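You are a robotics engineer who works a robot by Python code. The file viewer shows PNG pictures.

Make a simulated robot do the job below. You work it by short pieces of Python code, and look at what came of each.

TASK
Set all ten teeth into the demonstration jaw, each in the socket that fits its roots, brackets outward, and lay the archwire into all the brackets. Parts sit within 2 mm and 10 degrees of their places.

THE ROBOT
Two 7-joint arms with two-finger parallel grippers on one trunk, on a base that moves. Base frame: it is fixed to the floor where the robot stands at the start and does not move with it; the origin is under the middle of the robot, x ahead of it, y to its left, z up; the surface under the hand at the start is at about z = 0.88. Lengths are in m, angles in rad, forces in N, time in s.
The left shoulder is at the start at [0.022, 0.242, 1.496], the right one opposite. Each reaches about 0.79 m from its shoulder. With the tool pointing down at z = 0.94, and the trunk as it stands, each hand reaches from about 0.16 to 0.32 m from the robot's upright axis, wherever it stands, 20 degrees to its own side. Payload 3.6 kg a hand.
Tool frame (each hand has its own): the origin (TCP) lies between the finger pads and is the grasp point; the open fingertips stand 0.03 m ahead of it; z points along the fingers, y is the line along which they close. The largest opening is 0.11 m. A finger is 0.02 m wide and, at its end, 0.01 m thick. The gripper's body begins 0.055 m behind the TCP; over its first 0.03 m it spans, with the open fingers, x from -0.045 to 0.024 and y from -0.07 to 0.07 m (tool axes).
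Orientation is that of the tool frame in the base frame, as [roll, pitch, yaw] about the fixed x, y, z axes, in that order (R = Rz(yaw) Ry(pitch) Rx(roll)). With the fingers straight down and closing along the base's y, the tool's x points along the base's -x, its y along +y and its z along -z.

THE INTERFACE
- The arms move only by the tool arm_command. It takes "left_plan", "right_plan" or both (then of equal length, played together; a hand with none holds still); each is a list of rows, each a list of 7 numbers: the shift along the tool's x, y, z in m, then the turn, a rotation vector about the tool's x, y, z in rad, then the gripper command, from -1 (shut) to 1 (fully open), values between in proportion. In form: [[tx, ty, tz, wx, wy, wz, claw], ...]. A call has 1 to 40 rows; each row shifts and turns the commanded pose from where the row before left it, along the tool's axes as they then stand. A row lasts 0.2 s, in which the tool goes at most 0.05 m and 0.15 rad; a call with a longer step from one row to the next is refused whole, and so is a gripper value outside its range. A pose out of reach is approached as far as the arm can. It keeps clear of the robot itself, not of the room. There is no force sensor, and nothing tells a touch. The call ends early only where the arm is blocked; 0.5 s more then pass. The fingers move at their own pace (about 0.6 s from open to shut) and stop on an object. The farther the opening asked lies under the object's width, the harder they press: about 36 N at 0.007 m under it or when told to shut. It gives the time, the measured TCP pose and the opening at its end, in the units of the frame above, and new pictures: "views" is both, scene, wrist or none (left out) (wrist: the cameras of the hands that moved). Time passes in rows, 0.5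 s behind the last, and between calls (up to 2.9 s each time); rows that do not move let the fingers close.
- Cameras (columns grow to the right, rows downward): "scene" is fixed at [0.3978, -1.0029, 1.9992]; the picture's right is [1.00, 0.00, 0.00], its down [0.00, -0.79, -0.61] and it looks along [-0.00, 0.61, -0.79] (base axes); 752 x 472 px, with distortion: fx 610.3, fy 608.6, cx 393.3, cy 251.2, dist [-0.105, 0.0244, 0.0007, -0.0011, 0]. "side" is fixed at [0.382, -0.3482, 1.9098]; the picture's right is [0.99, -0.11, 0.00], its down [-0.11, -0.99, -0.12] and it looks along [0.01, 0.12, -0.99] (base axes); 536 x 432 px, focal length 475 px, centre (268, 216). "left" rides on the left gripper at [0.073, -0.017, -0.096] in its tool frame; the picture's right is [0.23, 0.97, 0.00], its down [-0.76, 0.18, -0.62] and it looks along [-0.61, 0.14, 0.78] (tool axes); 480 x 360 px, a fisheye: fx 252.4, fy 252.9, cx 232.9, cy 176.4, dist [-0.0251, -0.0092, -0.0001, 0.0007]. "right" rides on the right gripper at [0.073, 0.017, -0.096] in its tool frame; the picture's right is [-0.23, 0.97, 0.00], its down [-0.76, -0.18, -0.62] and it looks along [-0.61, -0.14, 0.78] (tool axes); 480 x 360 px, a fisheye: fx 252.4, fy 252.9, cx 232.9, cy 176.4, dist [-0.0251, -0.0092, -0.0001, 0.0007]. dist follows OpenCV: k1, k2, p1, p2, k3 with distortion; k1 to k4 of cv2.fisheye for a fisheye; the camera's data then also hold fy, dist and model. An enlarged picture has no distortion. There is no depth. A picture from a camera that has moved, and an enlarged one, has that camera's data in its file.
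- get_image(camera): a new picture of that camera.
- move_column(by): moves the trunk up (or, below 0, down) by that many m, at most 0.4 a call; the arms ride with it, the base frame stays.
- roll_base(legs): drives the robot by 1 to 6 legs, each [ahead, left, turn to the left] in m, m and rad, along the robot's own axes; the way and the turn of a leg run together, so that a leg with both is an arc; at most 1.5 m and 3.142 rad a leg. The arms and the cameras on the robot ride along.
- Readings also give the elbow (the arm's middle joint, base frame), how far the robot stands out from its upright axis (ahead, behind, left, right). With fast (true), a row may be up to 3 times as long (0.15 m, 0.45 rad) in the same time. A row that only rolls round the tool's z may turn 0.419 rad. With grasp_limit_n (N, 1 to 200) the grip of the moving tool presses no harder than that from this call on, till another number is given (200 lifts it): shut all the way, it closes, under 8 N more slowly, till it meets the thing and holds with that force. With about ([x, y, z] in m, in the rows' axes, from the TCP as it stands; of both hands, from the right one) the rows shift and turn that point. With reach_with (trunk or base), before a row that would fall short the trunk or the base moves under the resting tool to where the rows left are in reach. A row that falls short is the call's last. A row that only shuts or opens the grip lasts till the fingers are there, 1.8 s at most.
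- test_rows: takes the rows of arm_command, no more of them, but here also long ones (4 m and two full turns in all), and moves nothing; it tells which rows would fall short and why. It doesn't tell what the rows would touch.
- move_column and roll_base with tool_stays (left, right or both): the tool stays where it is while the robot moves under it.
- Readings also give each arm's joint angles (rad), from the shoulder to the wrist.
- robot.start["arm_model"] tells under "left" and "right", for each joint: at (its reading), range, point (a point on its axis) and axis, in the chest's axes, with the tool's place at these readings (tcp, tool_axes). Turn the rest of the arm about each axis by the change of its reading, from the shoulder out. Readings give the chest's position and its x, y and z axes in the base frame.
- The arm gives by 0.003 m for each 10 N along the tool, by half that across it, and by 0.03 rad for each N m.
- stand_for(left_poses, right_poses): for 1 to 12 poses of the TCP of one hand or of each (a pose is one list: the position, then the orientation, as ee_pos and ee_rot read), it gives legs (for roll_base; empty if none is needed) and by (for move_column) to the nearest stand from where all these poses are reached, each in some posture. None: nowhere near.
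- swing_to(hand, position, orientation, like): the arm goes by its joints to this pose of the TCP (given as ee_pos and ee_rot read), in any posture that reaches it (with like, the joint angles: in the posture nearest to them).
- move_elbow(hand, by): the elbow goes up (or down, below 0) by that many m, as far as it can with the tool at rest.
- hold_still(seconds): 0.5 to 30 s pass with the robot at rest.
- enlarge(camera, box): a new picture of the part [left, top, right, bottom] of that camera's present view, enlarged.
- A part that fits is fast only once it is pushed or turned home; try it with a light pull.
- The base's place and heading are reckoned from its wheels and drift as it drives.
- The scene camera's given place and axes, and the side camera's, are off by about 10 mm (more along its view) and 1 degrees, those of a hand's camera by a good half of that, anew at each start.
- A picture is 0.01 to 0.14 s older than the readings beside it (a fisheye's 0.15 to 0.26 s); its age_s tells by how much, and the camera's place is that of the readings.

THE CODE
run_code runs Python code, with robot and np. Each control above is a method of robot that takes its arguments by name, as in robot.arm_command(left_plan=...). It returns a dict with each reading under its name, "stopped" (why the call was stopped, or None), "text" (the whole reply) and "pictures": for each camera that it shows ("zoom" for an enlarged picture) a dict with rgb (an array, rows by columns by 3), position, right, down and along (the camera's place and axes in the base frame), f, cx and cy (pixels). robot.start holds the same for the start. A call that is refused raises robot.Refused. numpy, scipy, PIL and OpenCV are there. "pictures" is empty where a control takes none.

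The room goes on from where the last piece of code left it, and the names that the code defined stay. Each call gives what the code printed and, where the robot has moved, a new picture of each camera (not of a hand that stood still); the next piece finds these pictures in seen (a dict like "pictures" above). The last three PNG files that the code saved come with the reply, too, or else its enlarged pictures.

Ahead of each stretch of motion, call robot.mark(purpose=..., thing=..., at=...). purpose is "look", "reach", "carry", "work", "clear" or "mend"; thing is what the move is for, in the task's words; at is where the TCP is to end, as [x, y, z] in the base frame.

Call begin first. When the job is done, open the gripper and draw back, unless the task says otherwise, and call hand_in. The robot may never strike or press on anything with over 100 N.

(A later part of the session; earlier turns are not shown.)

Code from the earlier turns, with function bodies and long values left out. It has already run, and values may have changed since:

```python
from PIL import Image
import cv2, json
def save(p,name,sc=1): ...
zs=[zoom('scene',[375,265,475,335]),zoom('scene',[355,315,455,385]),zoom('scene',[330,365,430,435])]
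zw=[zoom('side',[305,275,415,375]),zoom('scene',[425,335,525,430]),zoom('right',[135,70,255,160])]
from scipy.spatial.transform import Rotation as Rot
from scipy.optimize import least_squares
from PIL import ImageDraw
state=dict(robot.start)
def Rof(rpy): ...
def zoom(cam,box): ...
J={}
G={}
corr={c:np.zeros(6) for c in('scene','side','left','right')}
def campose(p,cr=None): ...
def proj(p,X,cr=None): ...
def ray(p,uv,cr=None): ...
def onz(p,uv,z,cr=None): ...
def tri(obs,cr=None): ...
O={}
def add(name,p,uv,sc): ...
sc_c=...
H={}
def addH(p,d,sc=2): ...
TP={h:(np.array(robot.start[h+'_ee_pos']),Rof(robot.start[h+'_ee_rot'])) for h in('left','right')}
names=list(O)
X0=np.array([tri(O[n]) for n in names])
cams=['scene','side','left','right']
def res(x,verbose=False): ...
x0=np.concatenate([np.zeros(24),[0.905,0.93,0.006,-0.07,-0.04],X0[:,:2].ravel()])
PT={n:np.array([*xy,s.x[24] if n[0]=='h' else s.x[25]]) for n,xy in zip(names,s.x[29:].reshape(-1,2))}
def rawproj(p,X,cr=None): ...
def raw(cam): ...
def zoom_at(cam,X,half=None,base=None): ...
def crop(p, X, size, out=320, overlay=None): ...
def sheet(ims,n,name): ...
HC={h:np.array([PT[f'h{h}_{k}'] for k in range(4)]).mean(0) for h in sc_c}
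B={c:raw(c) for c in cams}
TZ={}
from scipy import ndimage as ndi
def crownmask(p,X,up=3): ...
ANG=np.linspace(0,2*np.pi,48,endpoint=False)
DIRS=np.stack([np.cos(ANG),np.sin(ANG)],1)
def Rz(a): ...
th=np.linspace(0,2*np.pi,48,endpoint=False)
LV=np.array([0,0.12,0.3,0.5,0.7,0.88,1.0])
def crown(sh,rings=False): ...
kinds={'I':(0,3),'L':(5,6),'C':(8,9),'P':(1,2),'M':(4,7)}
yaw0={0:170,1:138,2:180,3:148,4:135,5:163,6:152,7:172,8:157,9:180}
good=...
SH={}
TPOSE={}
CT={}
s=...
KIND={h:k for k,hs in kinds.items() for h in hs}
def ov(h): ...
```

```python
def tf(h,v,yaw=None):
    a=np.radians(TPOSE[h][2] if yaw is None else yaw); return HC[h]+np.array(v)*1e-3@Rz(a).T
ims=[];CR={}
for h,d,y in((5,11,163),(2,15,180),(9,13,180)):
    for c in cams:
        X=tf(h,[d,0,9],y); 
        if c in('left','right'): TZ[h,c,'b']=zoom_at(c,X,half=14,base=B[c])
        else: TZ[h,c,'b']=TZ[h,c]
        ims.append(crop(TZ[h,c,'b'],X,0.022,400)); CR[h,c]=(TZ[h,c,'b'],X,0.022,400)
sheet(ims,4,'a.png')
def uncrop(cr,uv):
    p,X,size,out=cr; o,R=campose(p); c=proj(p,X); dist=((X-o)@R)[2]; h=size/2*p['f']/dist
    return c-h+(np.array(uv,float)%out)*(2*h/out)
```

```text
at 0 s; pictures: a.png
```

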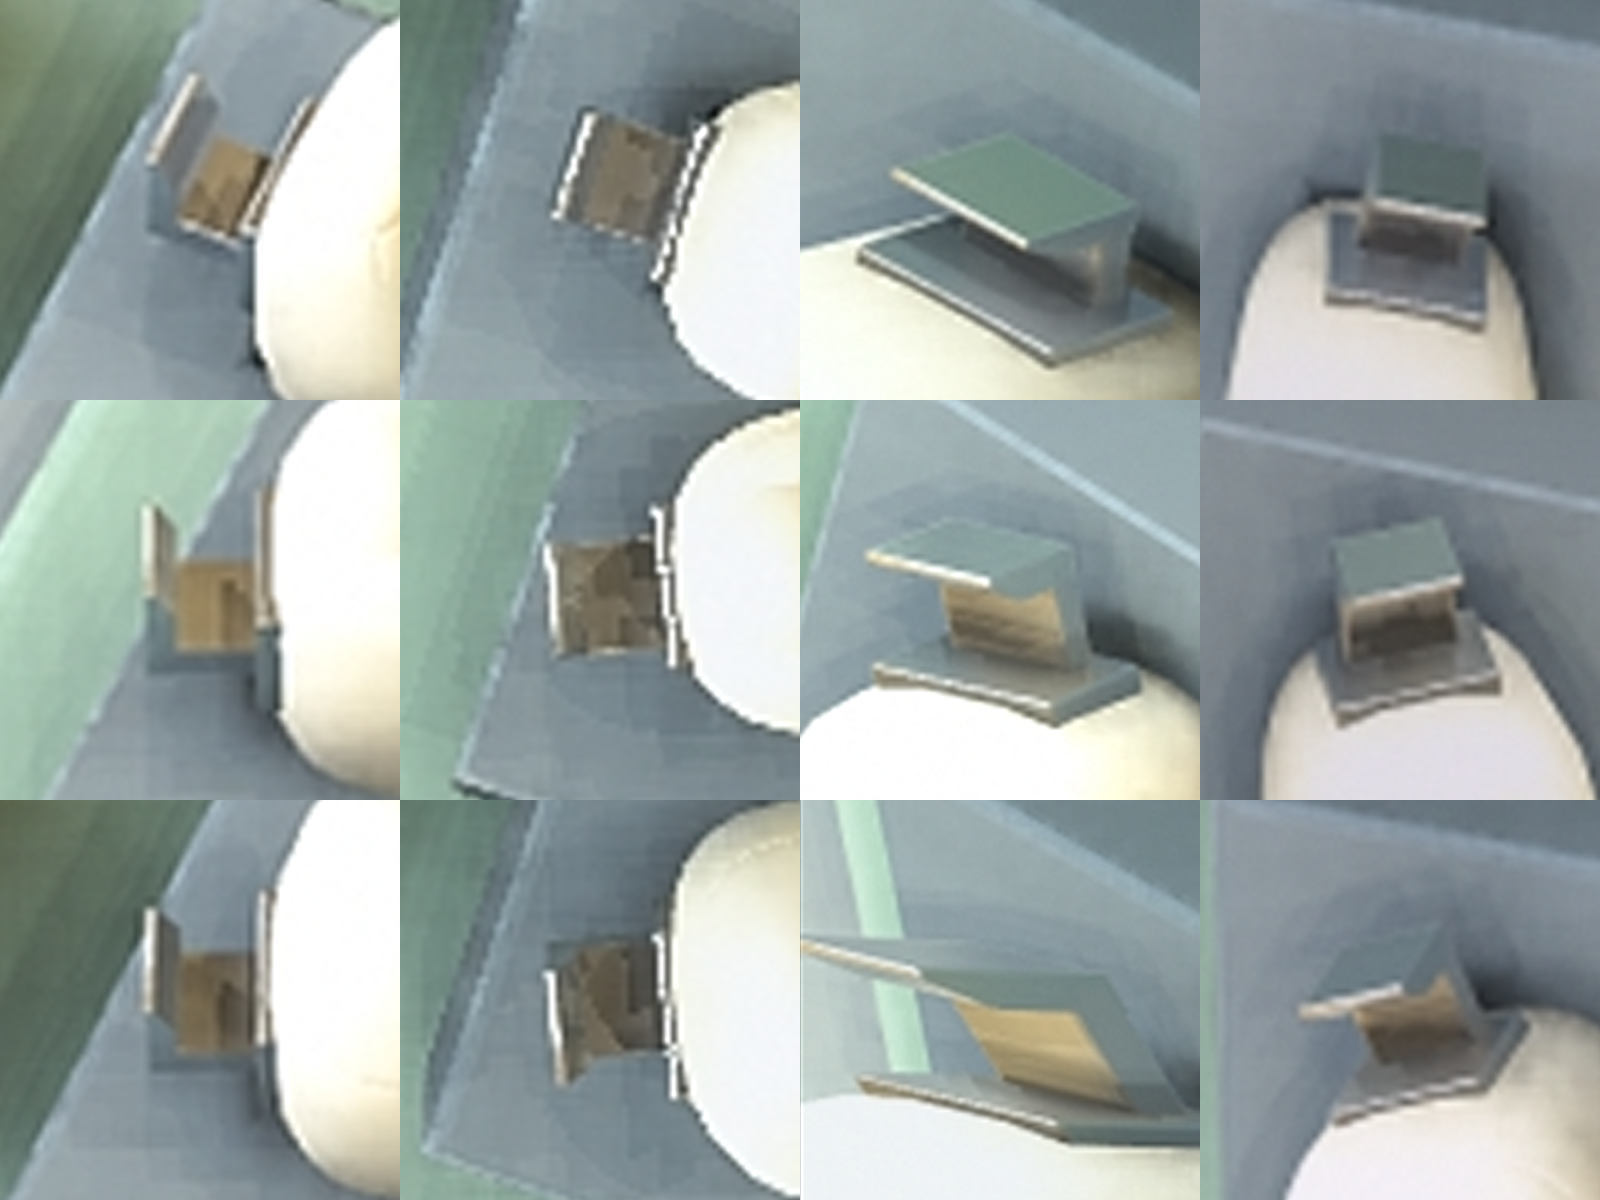

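```python
def tr(h,d):
    X=tri([(CR[h,c][0],uncrop(CR[h,c],uv)) for c,uv in d.items()]); return X
def loc(h,X,y): return ((X-HC[h])@Rz(np.radians(y))*1e3).round(1)
for nm,h,y,d in [('lip+',5,163,{'scene':(194,76),'side':(588,113),'left':(1027,245),'right':(1486,225)}),('lip-',5,163,{'scene':(151,163),'side':(557,217),'left':(892,175),'right':(1372,203)}),
 ('plate+',5,163,{'scene':(306,100),'side':(700,122),'left':(1050,354),'right':(1483,318)}),('plate-',5,163,{'scene':(245,230),'side':(655,278),'left':(860,250),'right':(1327,294)}),
 ('bot+',5,163,{'left':(1136,205),'right':(1485,152)}),('bot-',5,163,{'left':(1006,132),'right':(1380,135),'scene':(150,228)}),
 ('lip+',2,180,{'scene':(148,507),'side':(550,543),'left':(992,584),'right':(1462,581)}),('lip-',2,180,{'scene':(150,597),'side':(559,652),'left':(868,556),'right':(1344,605)}),
 ('plate+',2,180,{'scene':(262,495),'side':(657,508),'left':(1053,705),'right':(1500,677)}),('plate-',2,180,{'scene':(262,625),'side':(673,666),'left':(875,665),'right':(1337,707)}),
 ('floor+in',2,180,{'scene':(252,562),'left':(1062,672),'right':(1455,640)}),('floor-in',2,180,{'scene':(254,650),'left':(950,648),'right':(1352,660)}),
 ('floor+out',2,180,{'scene':(176,562),'left':(1056,590)}),
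 ('lip+',9,180,{'scene':(151,910),'side':(550,975),'left':(920,972),'right':(1405,997)}),('lip-',9,180,{'scene':(149,1012),'side':(562,1085),'right':(1303,1013)}),
 ('plate+',9,180,{'scene':(263,893),'side':(660,935),'left':(1066,1130),'right':(1478,1080)}),('plate-',9,180,{'scene':(261,1045),'side':(676,1098),'left':(860,1078),'right':(1337,1113)})]:
    print(h,nm,loc(h,tr(h,d),y))
# wire, rails, mat, jaw base
for nm,a,b in [('wire end+',(709,151),(769,113)),('wire end-',(521,766),(576,584)),('rail1 +in',(412,74),(517,33)),('rail1 -in',(240,639),(325,458)),('rail2 +far',(717,88),(779,72)),('rail2 -far',(495,822),(549,632))]:
    X=tri([(zw[0],np.array(a)/2),(zw[1],np.array(b)/1.5)]); print(nm,X,(proj(zw[0],X)*2-a).round(1))
print('mat',tri([(zs[2],np.array((78,538))/1.5),(zw[2],np.array((14,95))/2)]))
print('holder foot',tri([(zs[2],np.array((211,458))/1.5),(zw[2],np.array((134,194))/2)]))
print('base top',tri([(J['scene'],np.array((216,555))/1.5),(J['left'],np.array((150,150))/2),(J['side_b'],np.array((97,690))/2)]))
print('base foot',tri([(J['scene'],np.array((214,590))/1.5),(J['left'],np.array((163,118))/2)]))
for nm,uv in [('tc',(291,42)),('t2',(165,431))]: 
    p=dict(B['side']); print(nm,onz(p,np.array(uv,float),0.882))
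def yawR(a): return Rz(a)@Rof([np.pi,0,np.pi])
def rpy(R): return Rot.from_matrix(R).as_euler('xyz').tolist()
for hand in('right','left'):
    poses=[[0.6,-0.12,0.965]+rpy(yawR(0)),[0.68,-0.08,0.965]+rpy(yawR(-0.2)),[0.66,-0.19,0.965]+rpy(yawR(0.1)),[0.33,-0.51,0.955]+rpy(yawR(-0.4)),[0.5,-0.26,0.955]+rpy(yawR(-0.4))]
    print(robot.stand_for(**{hand+'_poses':poses})['text'])
```

```text
5 lip+ [12.7 -4.6 14.3]
5 lip- [13.4  1.4 14.3]
5 plate+ [ 6.5 -5.2 13.8]
5 plate- [ 7.5  3.5 13.6]
5 bot+ [12.8 -4.6  6.3]
5 bot- [13.6  1.2  6.5]
2 lip+ [17.6 -2.9 14.1]
2 lip- [17.7  3.2 14.2]
2 plate+ [11.5 -4.3 13.3]
2 plate- [11.6  4.4 13.5]
2 floor+in [12.  -2.6  9.1]
2 floor-in [12.   3.1  9. ]
2 floor+out [16.2 -2.8  8.6]
9 lip+ [15.2 -2.9 14.3]
9 lip- [15.5  3.  14.4]
9 plate+ [ 9.1 -4.2 13.4]
9 plate- [ 9.1  4.4 13.4]
wire end+ [ 0.614  -0.3971  0.902 ] [-0.  0.]
wire end- [ 0.5499 -0.5343  0.9031] [ 0.1 -0. ]
rail1 +in [ 0.546  -0.3712  0.9004] [ 1.3 -0.2]
rail1 -in [ 0.4874 -0.4986  0.9003] [-1.8  0.3]
rail2 +far [ 0.6187 -0.3826  0.899 ] [ 0. -0.]
rail2 -far [ 0.5422 -0.5466  0.9017] [-0.2  0. ]
mat [ 0.2741 -0.5364  0.886 ]
holder foot [ 0.2988 -0.5201  0.8859]
base top [ 0.558  -0.2035  0.8921]
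base foot [ 0.5582 -0.2047  0.8787]
tc [0.4955 0.18   0.882 ]
t2 [ 0.1422 -0.6281  0.882 ]
legs: [[0.15, 0.0, 0.0]]
by: -0.4
legs: [[0.0, -0.225, 0.0], [0.0, 0.0, -0.524]]
by: -0.4
at 0 s; pictures: scene, side
```

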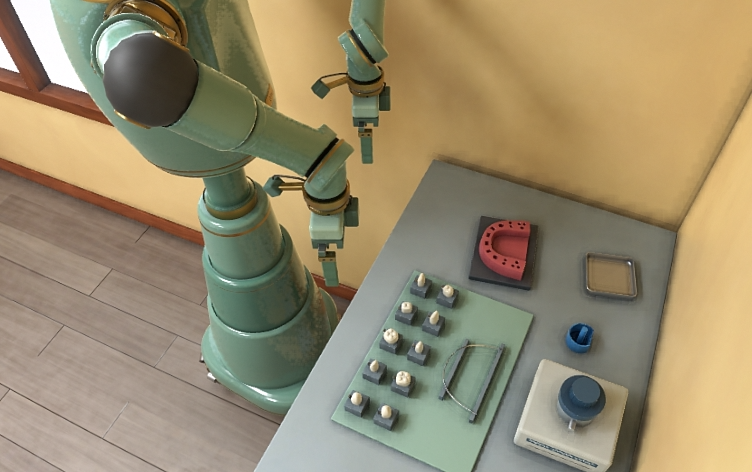

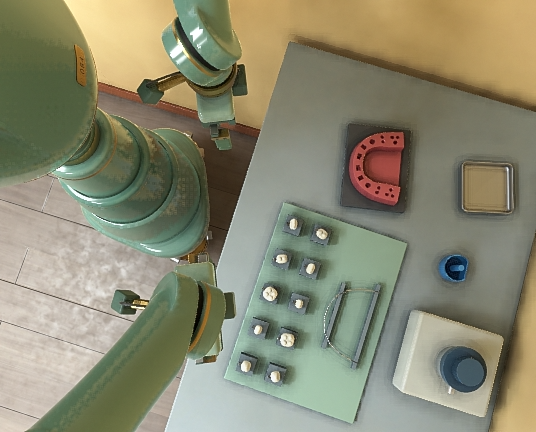

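```python
AM=robot.start['arm_model']
def fk(hand,q,full=False):
    m=AM[hand]; R=np.eye(3); t=np.zeros(3); pts=[];axs=[]
    for i in range(7):
        a=np.array(m['axis'][i]); a=a/np.linalg.norm(a); p=np.array(m['point'][i])
        pts.append(R@p+t); axs.append(R@a)
        Ri=Rot.from_rotvec(a*(q[i]-m['at'][i])).as_matrix(); t=t+R@(p-Ri@p); R=R@Ri
    P=R@np.array(m['tcp'])+t; Rt=R@np.array(m['tool_axes']).T
    return (P,Rt,np.array(pts),np.array(axs)) if full else (P,Rt)
def ik(hand,P,Rt,q0,qpref=None,it=80):
    q=np.array(q0,float); lim=np.array(AM[hand]['range']); qpref=q.copy() if qpref is None else qpref
    for _ in range(it):
        p,R,pts,axs=fk(hand,q,True)
        e=np.concatenate([P-p,0.3*Rot.from_matrix(Rt@R.T).as_rotvec()])
        if np.linalg.norm(e)<1e-5: break
        Jm=np.vstack([np.cross(axs,p-pts).T,0.3*axs.T])
        dq=Jm.T@np.linalg.solve(Jm@Jm.T+1e-4*np.eye(6),e); dq*=min(1,0.2/np.abs(dq).max())
        q=np.clip(q+dq,lim[:,0],lim[:,1])
    return q,np.linalg.norm(e),pts[3]
# sockets
def mid(*n): return np.mean([PT[k] for k in n],0)
SO={}
for sg in'+-':
    SO['I'+sg]=mid(*[f'jI{sg}{k}' for k in range(4)]); SO['L'+sg]=mid(*[f'jL{sg}{k}' for k in range(4)]); SO['C'+sg]=PT['jC'+sg]; SO['P'+sg]=mid('jPb'+sg,'jPl'+sg); SO['M'+sg]=(mid('jM1'+sg,'jM2'+sg)+PT['jMl'+sg])/2
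ang=lambda v: np.degrees(np.arctan2(v[1],v[0]))%360
SB={}
for sg in'+-':
    for k in'IL': SB[k+sg]=ang(mid(f'j{k}{sg}0',f'j{k}{sg}3')-mid(f'j{k}{sg}1',f'j{k}{sg}2'))
    SB['P'+sg]=ang(PT['jPb'+sg]-PT['jPl'+sg]); SB['M'+sg]=ang(mid('jM1'+sg,'jM2'+sg)-PT['jMl'+sg])
SB['C+']=107;SB['C-']=227
print({k:round(v,1) for k,v in SB.items()})
nv=np.array([np.cos(np.radians(-24.7)),np.sin(np.radians(-24.7)),0]); tv=np.array([-nv[1],nv[0],0])
for nm,uv,z in [('wall',(105,113),0),('wall',(250,143),0),('edge',(291,42),.88),('edge',(165,431),.88)]:
    X=onz(B['side'],np.array(uv,float),z); print(nm,X,X@nv,X@tv)
for nm,uv in[('base r',(338,318)),('base f',(280,413)),('base l',(202,350))]:
    b=B['scene']; f=lambda x: rawproj(b,np.array([x[0],x[1],0.1]))-uv; X=least_squares(f,[0,0]).x; print(nm,X,np.hypot(*X))
def trial(hand,n,t,hd,dz,opt=-270):
    c=n*nv+t*tv+[0,0,1.496+dz]; Rc=Rz(np.radians(hd)); q=np.array(AM[hand]['at']); out=[]
    order=[('M-',7),('P-',2),('C-',9),('L-',5),('I-',3),('I+',0),('L+',6),('C+',8),('P+',1),('M+',4)]
    p,R=fk(hand,q); cur=(p,0.0)
    for s_,h in order:
        for X,be in((HC[h],yaw0[h]),(SO[s_],SB[s_])):
            P=Rc.T@(X+[0,0,0.046]-c); ps=np.radians(be+opt-hd)
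            for u in np.linspace(0,1,8)[1:]:
                q,e,el=ik(hand,cur[0]*(1-u)+P*u,yawR(cur[1]*(1-u)+ps*u),q)
            cur=(P,ps); out.append((s_,round(e,4),q.round(2),(Rc@el+c).round(2)))
    return out
for o in trial('left',0.04,-0.2,-45,-0.27): print(o)
```

```text
{'I+': np.float64(158.1), 'L+': np.float64(133.2), 'P+': np.float64(93.5), 'M+': np.float64(83.9), 'I-': np.float64(177.2), 'L-': np.float64(201.4), 'P-': np.float64(241.0), 'M-': np.float64(249.7), 'C+': 107, 'C-': 227}
wall [-0.2158  0.4037 -0.    ] -0.364765060522012 0.2765982329992865
wall [0.3696 0.2103 0.    ] 0.24791761222533182 0.3454864818834133
edge [0.4957 0.181  0.88  ] 0.3747036760073648 0.3715699186502234
edge [ 0.1417 -0.6287  0.88  ] 0.39144123122395197 -0.5119415757589156
base r [0.1793 0.172 ] 0.2484097067679615
base f [ 0.0101 -0.1961] 0.19639630488154594
base l [-0.2956  0.0359] 0.2978184970570654
('M-', np.float64(0.172), array([ 1.76,  0.3 , -2.19,  1.3 , -1.57,  1.29, -3.  ]), array([ 0.4 , -0.21,  1.27]))
('M-', np.float64(0.0333), array([ 1.79,  0.92, -2.28,  1.05, -1.56,  1.4 , -3.  ]), array([ 0.45, -0.02,  1.25]))
('P-', np.float64(0.0664), array([ 2.08,  0.64, -2.57,  1.91, -1.58,  0.98, -3.  ]), array([ 0.43, -0.09,  1.33]))
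('P-', np.float64(0.0424), array([ 1.9 ,  0.98, -2.39,  1.24, -1.56,  1.33, -3.  ]), array([0.45, 0.  , 1.27]))
('C-', np.float64(0.1573), array([ 1.66,  0.07, -2.12,  0.98, -1.57,  1.41, -3.  ]), array([ 0.36, -0.26,  1.24]))
('C-', np.float64(0.0922), array([ 2.  ,  1.03, -2.5 ,  1.37, -1.57,  1.28, -3.  ]), array([0.44, 0.02, 1.28]))
('L-', np.float64(0.2167), array([ 1.85,  0.49, -2.29,  1.51, -1.57,  1.2 , -3.  ]), array([ 0.43, -0.15,  1.29]))
('L-', np.float64(0.2152), array([ 2.08,  1.08, -2.57,  1.47, -1.59,  1.26, -3.  ]), array([0.43, 0.04, 1.28]))
('I-', np.float64(0.312), array([ 1.95,  0.66, -2.42,  1.64, -1.57,  1.13, -3.  ]), array([ 0.44, -0.09,  1.3 ]))
('I-', np.float64(0.3527), array([ 2.13,  1.15, -2.57,  1.5 , -1.63,  1.3 , -3.  ]), array([0.43, 0.06, 1.28]))
('I+', np.float64(0.1666), array([ 2.15,  0.9 , -2.57,  1.97, -1.69,  1.07, -3.  ]), array([ 0.43, -0.01,  1.32]))
('I+', np.float64(0.4775), array([ 2.15,  1.2 , -2.57,  1.47, -1.64,  1.34, -3.  ]), array([0.42, 0.07, 1.28]))
('L+', np.float64(0.1951), array([ 1.86,  0.31, -2.26,  1.58, -1.57,  1.16, -3.  ]), array([ 0.4 , -0.2 ,  1.29]))
('L+', np.float64(0.6344), array([ 2.14,  1.21, -2.57,  1.4 , -1.63,  1.37, -3.  ]), array([0.42, 0.08, 1.27]))
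('C+', np.float64(0.1893), array([ 1.76,  0.11, -2.16,  1.31, -1.57,  1.28, -3.  ]), array([ 0.37, -0.25,  1.27]))
('C+', np.float64(0.7933), array([ 2.1 ,  1.19, -2.57,  1.31, -1.59,  1.36, -3.  ]), array([0.43, 0.07, 1.27]))
('P+', np.float64(0.3989), array([ 2.05,  0.82, -2.56,  1.71, -1.57,  1.09, -3.  ]), array([ 0.44, -0.03,  1.31]))
('P+', np.float64(0.8849), array([ 2.02,  1.17, -2.53,  1.2 , -1.57,  1.35, -3.  ]), array([0.43, 0.06, 1.26]))
('M+', np.float64(0.2829), array([ 1.97,  0.48, -2.4 ,  1.78, -1.57,  1.05, -3.  ]), array([ 0.42, -0.14,  1.32]))
('M+', np.float64(0.0), array([ 1.91,  1.07, -2.51,  0.99, -1.43,  1.36,  0.03]), array([0.44, 0.03, 1.26]))
at 0 s; pictures: none, as the robot has not moved
```

```python
def trial(hand,n,t,hd,dz,opt=-90):
    c=n*nv+t*tv+[0,0,1.496+dz]; Rc=Rz(np.radians(hd)); q=np.array(AM[hand]['at']); out=[]
    order=[('M+',4),('P+',1),('C+',8),('L+',6),('I+',0),('I-',3),('L-',5),('C-',9),('P-',2),('M-',7)]
    p,R=fk(hand,q); cur=(p,0.0)
    for s_,h in order:
        for X,be in((HC[h],yaw0[h]),(SO[s_],SB[s_])):
            P=Rc.T@(X+[0,0,0.046]-c); ps=np.radians(be+opt-hd)
            for u in np.linspace(0,1,6)[1:]:
                q,e,el=ik(hand,cur[0]*(1-u)+P*u,yawR(cur[1]*(1-u)+ps*u),q)
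            cur=(P,ps); out.append((s_,round(e,4),q.round(2),(Rc@el+c).round(2),round(np.linalg.norm(P+[0,0,0.19]-[0.0195,0.242,0]),3)))
    return out
for cand in[(0.02,-0.2,-45,-0.27),(0.02,-0.2,-55,-0.27),(0.02,-0.17,-60,-0.27),(0.02,-0.2,-55,-0.22)]:
    T_=trial('left',*cand); print(cand,max(o[1] for o in T_),max(o[4] for o in T_),np.min([o[2] for o in T_],0),np.max([o[2] for o in T_],0))
for o in T_: print(o)
z=zoom('scene',[190,270,360,425]); save(z,'a.png',1.5)
z=zoom('left',[180,0,330,150]); save(z,'b.png',2)
z=zoom('right',[0,0,200,200]); save(z,'c.png',2)
```

```text
(0.02, -0.2, -45, -0.27) 0.0595 0.574 [ 1.58  0.05 -2.28  0.82 -2.06  1.35 -3.  ] [ 1.9   1.25 -1.84  1.9  -1.59  1.56 -0.08]
(0.02, -0.2, -55, -0.27) 0.0358 0.548 [ 1.6   0.33 -2.51  1.06 -2.1   1.25 -3.  ] [ 2.19  1.63 -1.87  2.06 -1.58  1.64  0.05]
(0.02, -0.17, -60, -0.27) 0.0104 0.53 [ 1.55  0.41 -2.34  1.19 -2.16  1.33 -3.  ] [ 2.06  1.75 -1.81  2.12 -1.7   1.68  0.14]
(0.02, -0.2, -55, -0.22) 0.0306 0.556 [ 1.48  0.34 -2.16  0.99 -2.15  1.29 -3.  ] [ 1.75  1.56 -1.88  2.   -1.65  1.45  0.05]
('M+', np.float64(0.0), array([ 1.48,  0.9 , -1.88,  1.83, -2.15,  1.45, -0.85]), array([ 0.45, -0.11,  1.25]), np.float64(0.413))
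('M+', np.float64(0.0306), array([ 1.6 ,  1.35, -2.12,  0.99, -1.65,  1.36, -3.  ]), array([0.44, 0.03, 1.26]), np.float64(0.556))
('P+', np.float64(0.0), array([ 1.63,  1.23, -2.07,  1.73, -2.  ,  1.33, -1.21]), array([ 0.45, -0.01,  1.27]), np.float64(0.433))
('P+', np.float64(0.0), array([ 1.68,  1.45, -2.14,  1.18, -1.75,  1.36, -2.82]), array([0.43, 0.06, 1.27]), np.float64(0.531))
('C+', np.float64(0.0), array([ 1.49,  0.42, -1.89,  1.4 , -2.  ,  1.44, -0.43]), array([ 0.4 , -0.25,  1.24]), np.float64(0.496))
('C+', np.float64(0.0), array([ 1.73,  1.52, -2.15,  1.33, -1.84,  1.37, -2.49]), array([0.42, 0.08, 1.27]), np.float64(0.509))
('L+', np.float64(0.0), array([ 1.54,  0.65, -1.95,  1.65, -2.02,  1.39, -0.48]), array([ 0.43, -0.19,  1.26]), np.float64(0.45))
('L+', np.float64(0.0), array([ 1.74,  1.56, -2.15,  1.44, -1.9 ,  1.38, -1.95]), array([0.42, 0.09, 1.27]), np.float64(0.49))
('I+', np.float64(0.0), array([ 1.68,  1.33, -2.14,  2.  , -2.13,  1.34, -0.47]), array([0.44, 0.02, 1.27]), np.float64(0.375))
('I+', np.float64(0.0), array([ 1.75,  1.54, -2.16,  1.5 , -1.92,  1.38, -1.44]), array([0.42, 0.08, 1.27]), np.float64(0.48))
('I-', np.float64(0.0), array([ 1.65,  1.02, -2.11,  1.68, -1.94,  1.29, -0.87]), array([ 0.46, -0.08,  1.28]), np.float64(0.444))
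('I-', np.float64(0.0), array([ 1.74,  1.49, -2.16,  1.51, -1.92,  1.37, -1.04]), array([0.43, 0.07, 1.27]), np.float64(0.477))
('L-', np.float64(0.0), array([ 1.61,  0.81, -2.07,  1.57, -1.9 ,  1.31, -0.53]), array([ 0.45, -0.14,  1.27]), np.float64(0.467))
('L-', np.float64(0.0), array([ 1.72,  1.42, -2.14,  1.48, -1.89,  1.36, -0.59]), array([0.43, 0.05, 1.27]), np.float64(0.483))
('C-', np.float64(0.0), array([ 1.53,  0.34, -1.99,  1.1 , -1.79,  1.38, -0.27]), array([ 0.38, -0.27,  1.25]), np.float64(0.542))
('C-', np.float64(0.0), array([ 1.68,  1.35, -2.12,  1.39, -1.84,  1.35, -0.16]), array([0.44, 0.03, 1.27]), np.float64(0.499))
('P-', np.float64(0.0), array([ 1.67,  1.09, -2.15,  1.94, -2.07,  1.3 , -0.1 ]), array([ 0.46, -0.05,  1.28]), np.float64(0.387))
('P-', np.float64(0.0), array([ 1.64,  1.27, -2.1 ,  1.26, -1.78,  1.35,  0.01]), array([0.45, 0.  , 1.27]), np.float64(0.52))
('M-', np.float64(0.0), array([ 1.59,  0.58, -2.05,  1.38, -1.83,  1.32, -0.35]), array([ 0.42, -0.21,  1.27]), np.float64(0.5))
('M-', np.float64(0.0), array([ 1.59,  1.18, -2.08,  1.07, -1.7 ,  1.36,  0.05]), array([ 0.45, -0.02,  1.26]), np.float64(0.545))
at 0 s; pictures: a.png, b.png, c.png
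```

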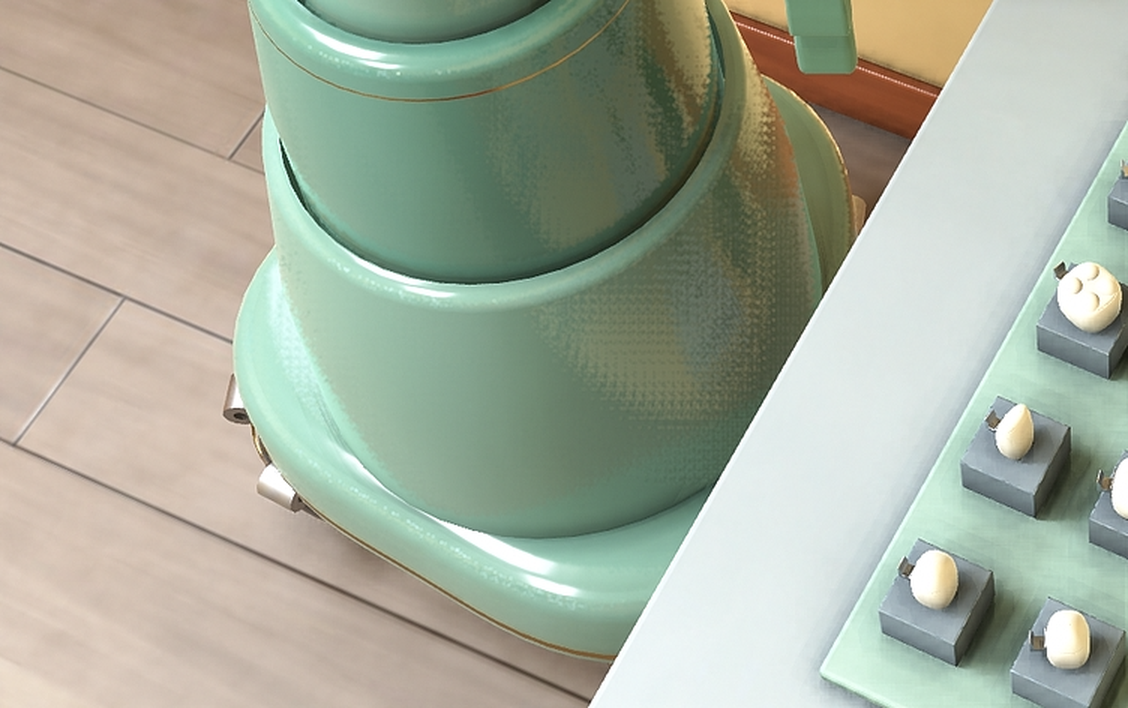

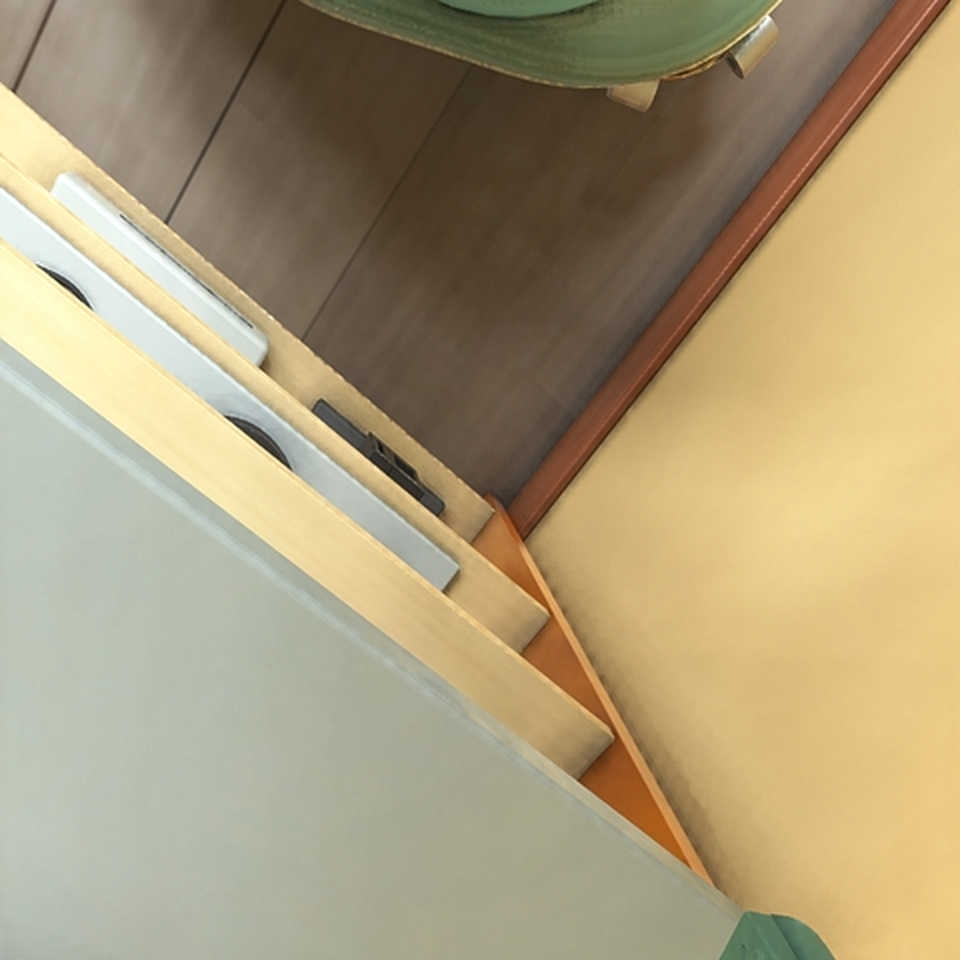

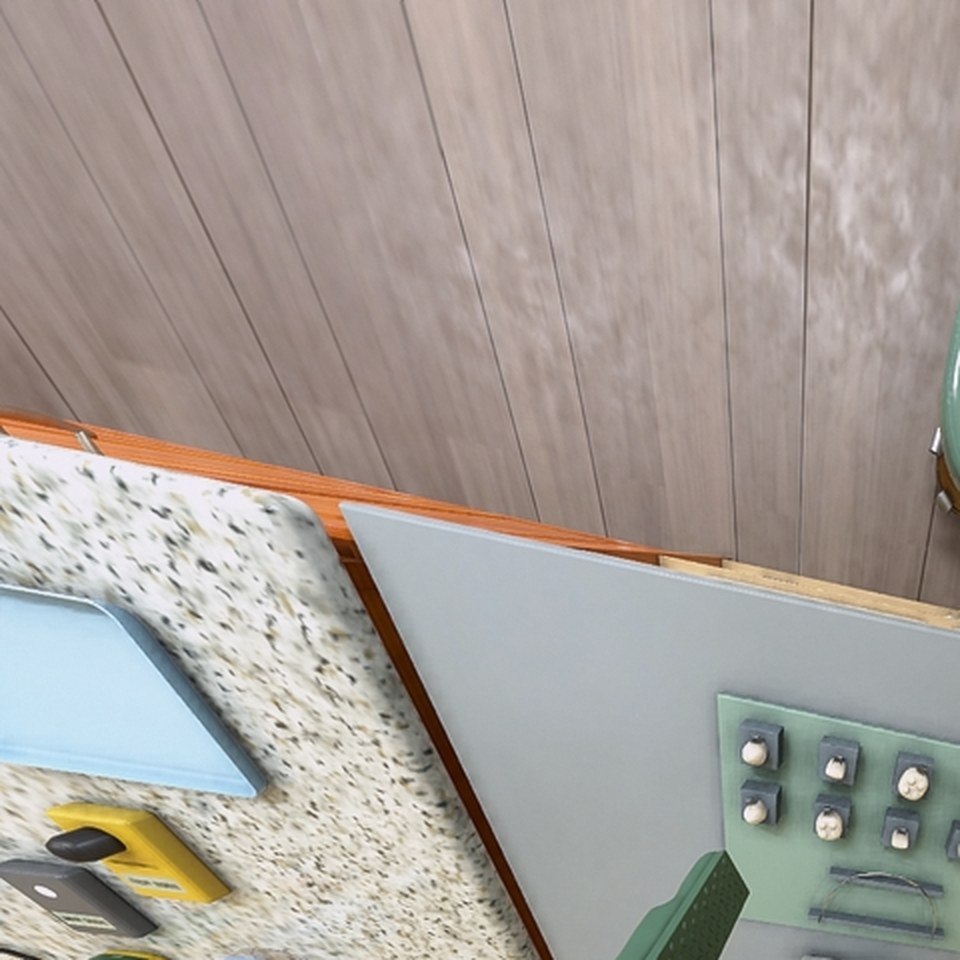

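```python
def samp(img,uv):
    return ndi.map_coordinates(img,[uv[...,1]-0.5,uv[...,0]-0.5],order=1,mode='nearest')
def redimg(p,sig=0.7):
    k='_red'
    if k not in p: p[k]=ndi.gaussian_filter(p['rgb'][...,0].astype(float),sig)
    return p[k]
def hullpts(uv,n=60):
    hl=cv2.convexHull(uv.astype(np.float32))[:,0,:].astype(float); hl=np.vstack([hl,hl[:1]])
    d=np.linalg.norm(np.diff(hl,axis=0),axis=1); s=np.concatenate([[0],np.cumsum(d)]); u=np.linspace(0,s[-1],n,endpoint=False)
    pt=np.stack([np.interp(u,s,hl[:,0]),np.interp(u,s,hl[:,1])],1)
    i=np.clip(np.searchsorted(s,u,side='right')-1,0,len(d)-1); tg=np.diff(hl,axis=0)[i]/d[i,None]; nr=np.stack([tg[:,1],-tg[:,0]],1)
    nr*=np.sign(((pt-pt.mean(0))*nr).sum(1))[:,None]
    return pt,nr
def edges(p,pt,nr,w,minstep=25):
    s=np.arange(-w,w+0.01,0.25); I=samp(redimg(p),pt[:,None]+s[None,:,None]*nr[:,None]); g=-np.gradient(I,axis=1)*4
    j=g.argmax(1); ok=(j>1)&(j<len(s)-2)&(g.max(1)>minstep/3)
    return pt+s[j][:,None]*nr,ok
th=np.linspace(0,2*np.pi,72,endpoint=False)
LV=np.array([0,0.15,0.35,0.55,0.72,0.87,1.0])
CUSP={'M':[(1,1),(1,-1),(-1,1),(-1,-1)],'P':[(1,0),(-1,0)]}
sph=np.array([[np.cos(a)*np.cos(b),np.sin(a)*np.cos(b),np.sin(b)] for a in np.linspace(0,2*np.pi,24,endpoint=False) for b in np.linspace(0,np.pi/2,7)])
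def body(k,sh):
    P=crown(sh)
    if k in CUSP:
        P=np.vstack([P]+[(sph*sh[17]+[cx*sh[16],cy*sh[16],sh[18]])*1e-3 for cx,cy in CUSP[k]])
    return P
def place(P,h,q): return P@Rz(np.radians(q[2])).T+HC[h]+[q[0]*1e-3,q[1]*1e-3,0]
yawm={0:168,1:138,2:180,3:148,4:134,5:160,6:151,7:171,8:157,9:180}
for k,hs in kinds.items():
    W_,D_,H_={'I':(21.5,15,28),'L':(17.5,14.5,25.5),'C':(21,18.5,27),'P':(18,22,20),'M':(27,27,19)}[k]
    fw={'I':[.72,.85,.95,1,1,1,.85],'L':[.72,.85,.95,1,1,1,.85],'C':[.72,.88,1,1,.9,.6,.15],'P':[.75,.9,1,1,1,.95,.8],'M':[.75,.9,1,1,1,.95,.8]}[k]
    fd={'I':[.7,.92,1,.95,.8,.5,.15],'L':[.7,.92,1,.95,.8,.5,.15],'C':[.72,.9,1,.97,.85,.55,.15],'P':[.75,.9,1,1,1,.95,.8],'M':[.75,.9,1,1,1,.95,.8]}[k]
    x=np.concatenate([[H_,2.8],W_/2*np.array(fw),D_/2*np.array(fd),[5,5,H_-2],[0,0,yawm[hs[0]],0,0,yawm[hs[1]]]]); xi=x.copy()
    for it,w in enumerate([4,3,2.5,2]):
        E=[]
        for i,h in enumerate(hs):
            for c in good[h]:
                p=TZ[h,c]; pt,nr=hullpts(proj(p,place(body(k,x),h,x[19+3*i:22+3*i]))); e,ok=edges(p,pt,nr,w); E.append((i,h,p,e[ok],nr[ok]))
        def f(x):
            P=body(k,x); r=[]
            for i,h,p,e,nr in E: r.append((proj(p,place(P,h,x[19+3*i:22+3*i]))@nr.T).max(0)-(e*nr).sum(1))
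            r.append(np.diff(x[2:9]-xi[2:9],2)*0.7); r.append(np.diff(x[9:16]-xi[9:16],2)*0.7); r.append((x[:19]-xi[:19])*0.15); r.append((x[[21,24]]-xi[[21,24]])*0.3)
            return np.concatenate(r)
        s=least_squares(f,x,loss='cauchy',f_scale=0.7,max_nfev=25); x=s.x
    SH[k]=x[:19]
    for i,h in enumerate(hs): TPOSE[h]=x[19+3*i:22+3*i]
    print(k,'H,n',x[:2].round(1),'z',(LV*x[0]).round(1),'\n  w',(2*x[2:9]).round(1),'d',(2*x[9:16]).round(1),x[16:19].round(1),x[19:].round(1),np.median(np.abs(s.fun)).round(2))
sheet([crop(TZ[h,c],HC[h]+[0,0,0.012],0.045,300,ov(h)) for h in (3,5,8,2,4) for c in cams],4,'a.png')
```

```text
I H,n [26.9  2.8] z [ 0.   4.   9.4 14.8 19.4 23.4 26.9] 
  w [17.1 19.2 20.2 20.8 20.5 21.2 19.5] d [13.4 14.6 14.9 14.9 12.7  9.5  5.8] [ 5.  5. 26.] [ -0.    0.  167.1   0.3  -0.  147. ] 0.22
L H,n [27.3  2.7] z [ 0.   4.1  9.6 15.  19.7 23.8 27.3] 
  w [13.6 15.8 16.6 17.1 16.8 16.4 10.4] d [12.3 13.7 14.1 13.5 11.4  6.8  2.1] [ 5.   5.  23.5] [  0.3  -0.4 155.1  -0.   -0.2 147.9] 0.3
C H,n [26.9  2.7] z [ 0.   4.   9.4 14.8 19.4 23.4 26.9] 
  w [15.1 17.3 18.8 18.9 19.  13.8  5.2] d [15.6 17.8 18.  18.1 16.2 10.6  3. ] [ 5.  5. 25.] [ -0.1  -0.1 155.5  -0.   -0.1 180.5] 0.25
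P H,n [20.   2.8] z [ 0.   3.   7.  11.  14.4 17.4 20. ] 
  w [14.1 16.1 17.2 17.4 18.1 17.7 15.7] d [19.7 21.3 21.5 21.5 21.8 20.8 18.8] [ 3.   6.5 18.8] [  0.1   0.  135.8  -0.1  -0.  180. ] 0.25
M H,n [21.9  2.7] z [ 0.   3.3  7.7 12.  15.7 19.  21.9] 
  w [20.9 23.8 25.1 26.2 25.5 23.3 20.1] d [23.9 26.6 26.9 27.  26.6 23.8 19.5] [ 5.  5. 17.] [ -0.1  -0.1 135.1   0.1  -0.2 167. ] 0.25
at 0 s; pictures: a.png
```

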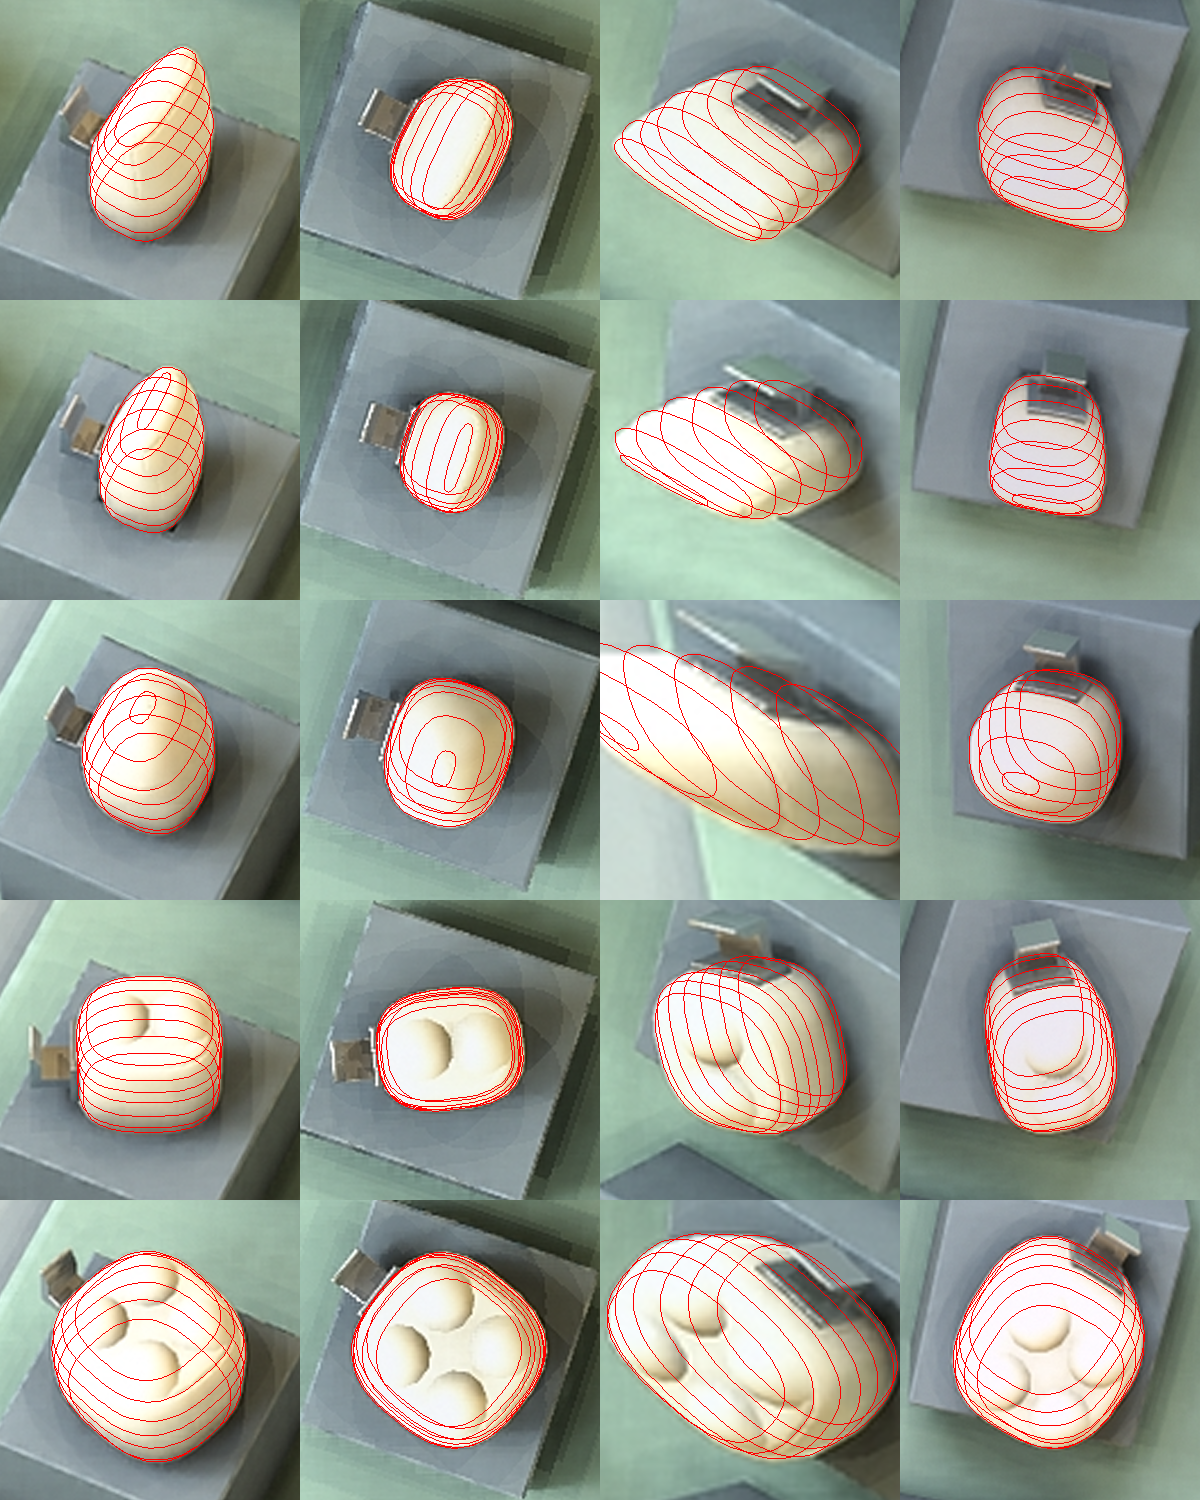

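```python
def upd(r):
    for k,v in r.items():
        if k not in('pictures','text'): state[k]=v
    return r
def meas(h='left'): return np.array(state[h+'_ee_pos']),Rof(state[h+'_ee_rot'])
D_=0.035*nv-0.205*tv; thb=np.radians(-55)
Mx=np.array([[np.sin(thb),-(1-np.cos(thb))],[1-np.cos(thb),np.sin(thb)]])/thb
al=np.linalg.solve(Mx,D_[:2]); print(D_,al)
endp=D_+Rz(thb)@np.array(robot.start['left_ee_pos'])
robot.mark(purpose='reach',thing='stand for the teeth and the demonstration jaw',at=endp.round(3).tolist())
r=upd(robot.roll_base(legs=[[float(al[0]),float(al[1]),float(thb)]])); print(r['text'])
```

```text
[-0.0539 -0.2009  0.    ] [ 0.0467 -0.2111]
time_s: 2.9
left_ee_pos: [0.0958, -0.5157, 1.196]
left_ee_rot: [3.141, 0.0, 2.206]
left_width: 0.11
left_joint angles: [1.569, -0.035, -1.918, 1.607, -2.011, 1.452, -1.911]
left_elbow: [0.3069, -0.3488, 1.484]
right_ee_pos: [-0.1747, -0.6586, 1.2158]
right_ee_rot: [-3.141, 0.0, 2.207]
right_width: 0.1098
right_joint angles: [-0.634, 2.208, -0.016, 2.234, 1.784, -0.799, 1.082]
right_elbow: [-0.3577, -0.6199, 1.6287]
trunk travel left (down, up): [-0.61, 0.154]
robot x, y, heading: [-0.0518, -0.1996, -0.934]
stands out: [0.405, 0.307, 0.302, 0.57]
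chest position: [-0.0502, -0.2031, 1.4965]
chest axes: [[0.5929, -0.8052, -0.0061], [0.8053, 0.5929, -0.001], [0.0044, -0.0043, 1.0]]
at 3 s; pictures: scene, right, left, side
```

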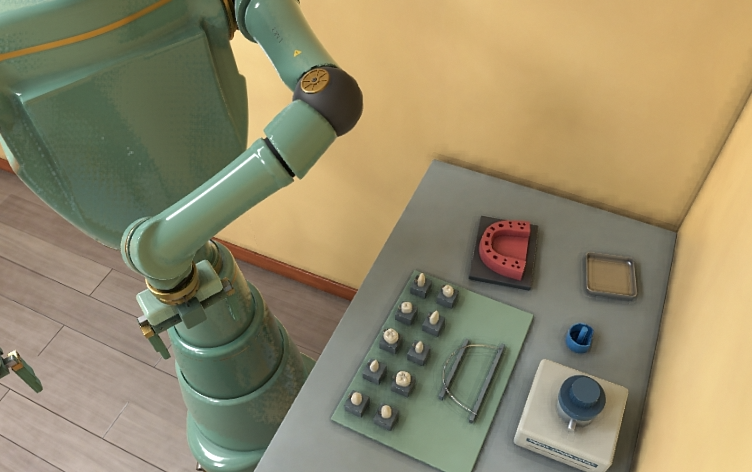

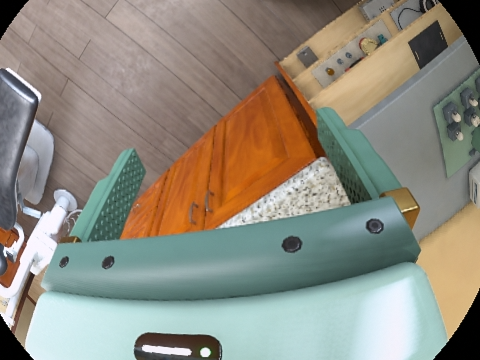

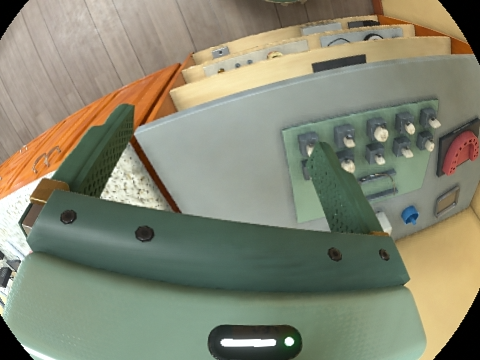

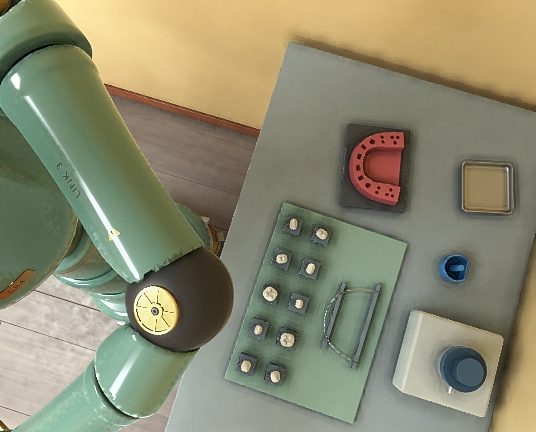

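```python
ST=[]   # stations: left camera zooms with the pose readings
def station(name,targets,half=36):
    b=raw('left'); d={'name':name,'raw':b,'pose':meas(),'w':state['left_width'],'z':[],'cmd':None if CMD is None else (CMD[0].copy(),CMD[1].copy())}
    for X in targets:
        if len(X)==2: box=[X[0]-half,X[1]-half,X[0]+half,X[1]+half]
        else:
            o,R=campose(b)
            if ((X-o)@R)[2]<=0.01: continue
            u,v=rawproj(b,X); box=[u-half,v-half,u+half,v+half]
        if not(5<(box[0]+box[2])/2<475 and 5<(box[1]+box[3])/2<355): continue
        box=[max(0,box[0]),max(0,box[1]),min(480,box[2]),min(360,box[3])]
        try: d['z'].append(zoom('left',box))
        except robot.Refused as e: print('refused',e)
    ST.append(d); return d
CMD=None
d=station('afterbase',[(320,150),(372,140),(415,132),(455,152)],half=28)
sheet([Image.fromarray(z['rgb']).resize((600,600)) for z in d['z']],2,'a.png')
def toolR(psi,tilt=0.0):   # psi in degrees; tilt (deg) about the tool's x
    return yawR(np.radians(psi))@Rot.from_rotvec([np.radians(tilt),0,0]).as_matrix()
def gcmd(w): return float(np.clip(w/0.055-1,-1,1))
def plan(start,wps,vmax=0.04,wmax=0.14,acc=0.35):
    # start,wps: (pos,psi,tilt,width[,vmax,blend]); returns sampled poses with rounded corners and eased speed
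    K=[np.array([*start[0],start[1],start[2],start[3]],float)]+[np.array([*w[0],w[1],w[2],w[3]],float) for w in wps]
    V=[w[4] if len(w)>4 and w[4] else vmax for w in wps]; BL=[w[5] if len(w)>5 else 0 for w in wps]
    pts=[K[0]];vs=[V[0]]
    for i in range(1,len(K)):
        a=pts[-1]; b=K[i]; bl=BL[i-1] if i<len(K)-1 else 0
        if bl>0:
            l1=np.linalg.norm(b[:3]-K[i-1][:3]); l2=np.linalg.norm(K[i+1][:3]-b[:3])
            e=b+(K[i-1]-b)*min(bl/max(l1,1e-9),np.linalg.norm(b[:3]-a[:3])/max(l1,1e-9)); g=b+(K[i+1]-b)*min(bl/max(l2,1e-9),0.6)
        else: e=b
        for u in np.linspace(0,1,201)[1:]: pts.append(a+(e-a)*u); vs.append(V[i-1])
        if bl>0:
            for u in np.linspace(0,1,101)[1:]: pts.append((1-u)**2*e+2*u*(1-u)*b+u*u*g); vs.append(V[i-1]*(1-u)+V[i]*u)
    pts=np.array(pts); vs=np.array(vs)[1:]; dP=np.diff(pts,axis=0)
    ds=np.maximum(np.linalg.norm(dP[:,:3],axis=1)/vmax,np.radians(np.hypot(dP[:,3],dP[:,4]))/wmax)+1e-9
    cap=np.minimum(1,ds/np.maximum(np.linalg.norm(dP[:,:3],axis=1)/vs,1e-12))
    v=np.concatenate([[0],cap[:-1],[0]])
    for i in range(1,len(v)): v[i]=min(v[i],np.sqrt(v[i-1]**2+2*acc*ds[i-1]))
    for i in range(len(v)-2,-1,-1): v[i]=min(v[i],np.sqrt(v[i+1]**2+2*acc*ds[i]))
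    T=np.concatenate([[0],np.cumsum(2*ds/np.maximum(v[1:]+v[:-1],1e-9))]); n=max(1,int(np.ceil(T[-1])))
    return np.stack([np.interp(np.linspace(0,T[-1],n+1)[1:],T,pts[:,j]) for j in range(6)],1)
def torows(S,p,R):
    rows=[]
    for s in S:
        R2=toolR(s[3],s[4]); rows.append([*(R.T@(s[:3]-p)),*Rot.from_matrix(R.T@R2).as_rotvec(),gcmd(s[5])]); p,R=s[:3].copy(),R2
    return [[float(x) for x in r] for r in rows],p,R
LOG=[]
def go(wps,test=False,extra=0,**kw):
    global CMD,CUR
    pk={k:kw.pop(k) for k in('vmax','wmax','acc') if k in kw}
    S=plan(CUR,wps,**pk); rows,p,R=torows(S,*CMD); rows+=[[0,0,0,0,0,0,rows[-1][6]]]*extra
    if test: print(len(rows),robot.test_rows(left_plan=rows[:40])['text']); return S
    for i in range(0,len(rows),40):
        r=upd(robot.arm_command(left_plan=rows[i:i+40],**kw))
        if r['stopped']: print('STOPPED',r['text']); break
    CMD=(p,R); CUR=(p.copy(),S[-1][3],S[-1][4],S[-1][5]); m=meas()
    LOG.append((p.copy(),R.copy(),m[0],m[1]))
    print(len(rows),'rows t',r['time_s'],'cmd',p,'meas-cmd mm',((m[0]-p)*1e3).round(1),'rot mrad',(Rot.from_matrix(m[1]@R.T).as_rotvec()*1e3).round(1),'w',r['left_width'],'q',r['left_joint angles'],'elb',r['left_elbow'])
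    return r
p,R=meas(); ps=np.degrees(state['left_ee_rot'][2])-180; print(ps)
CMD=(p.copy(),toolR(ps)); CUR=(p.copy(),ps,0,0.11)
DZ=0.25
tgt=np.array([HC[4][0],HC[4][1],1.01+DZ])
go([(tgt,135,0,0.045)],test=True);
```

```text
-53.605510394140396
27 every row is in reach
at 3 s; pictures: scene, side, a.png
```

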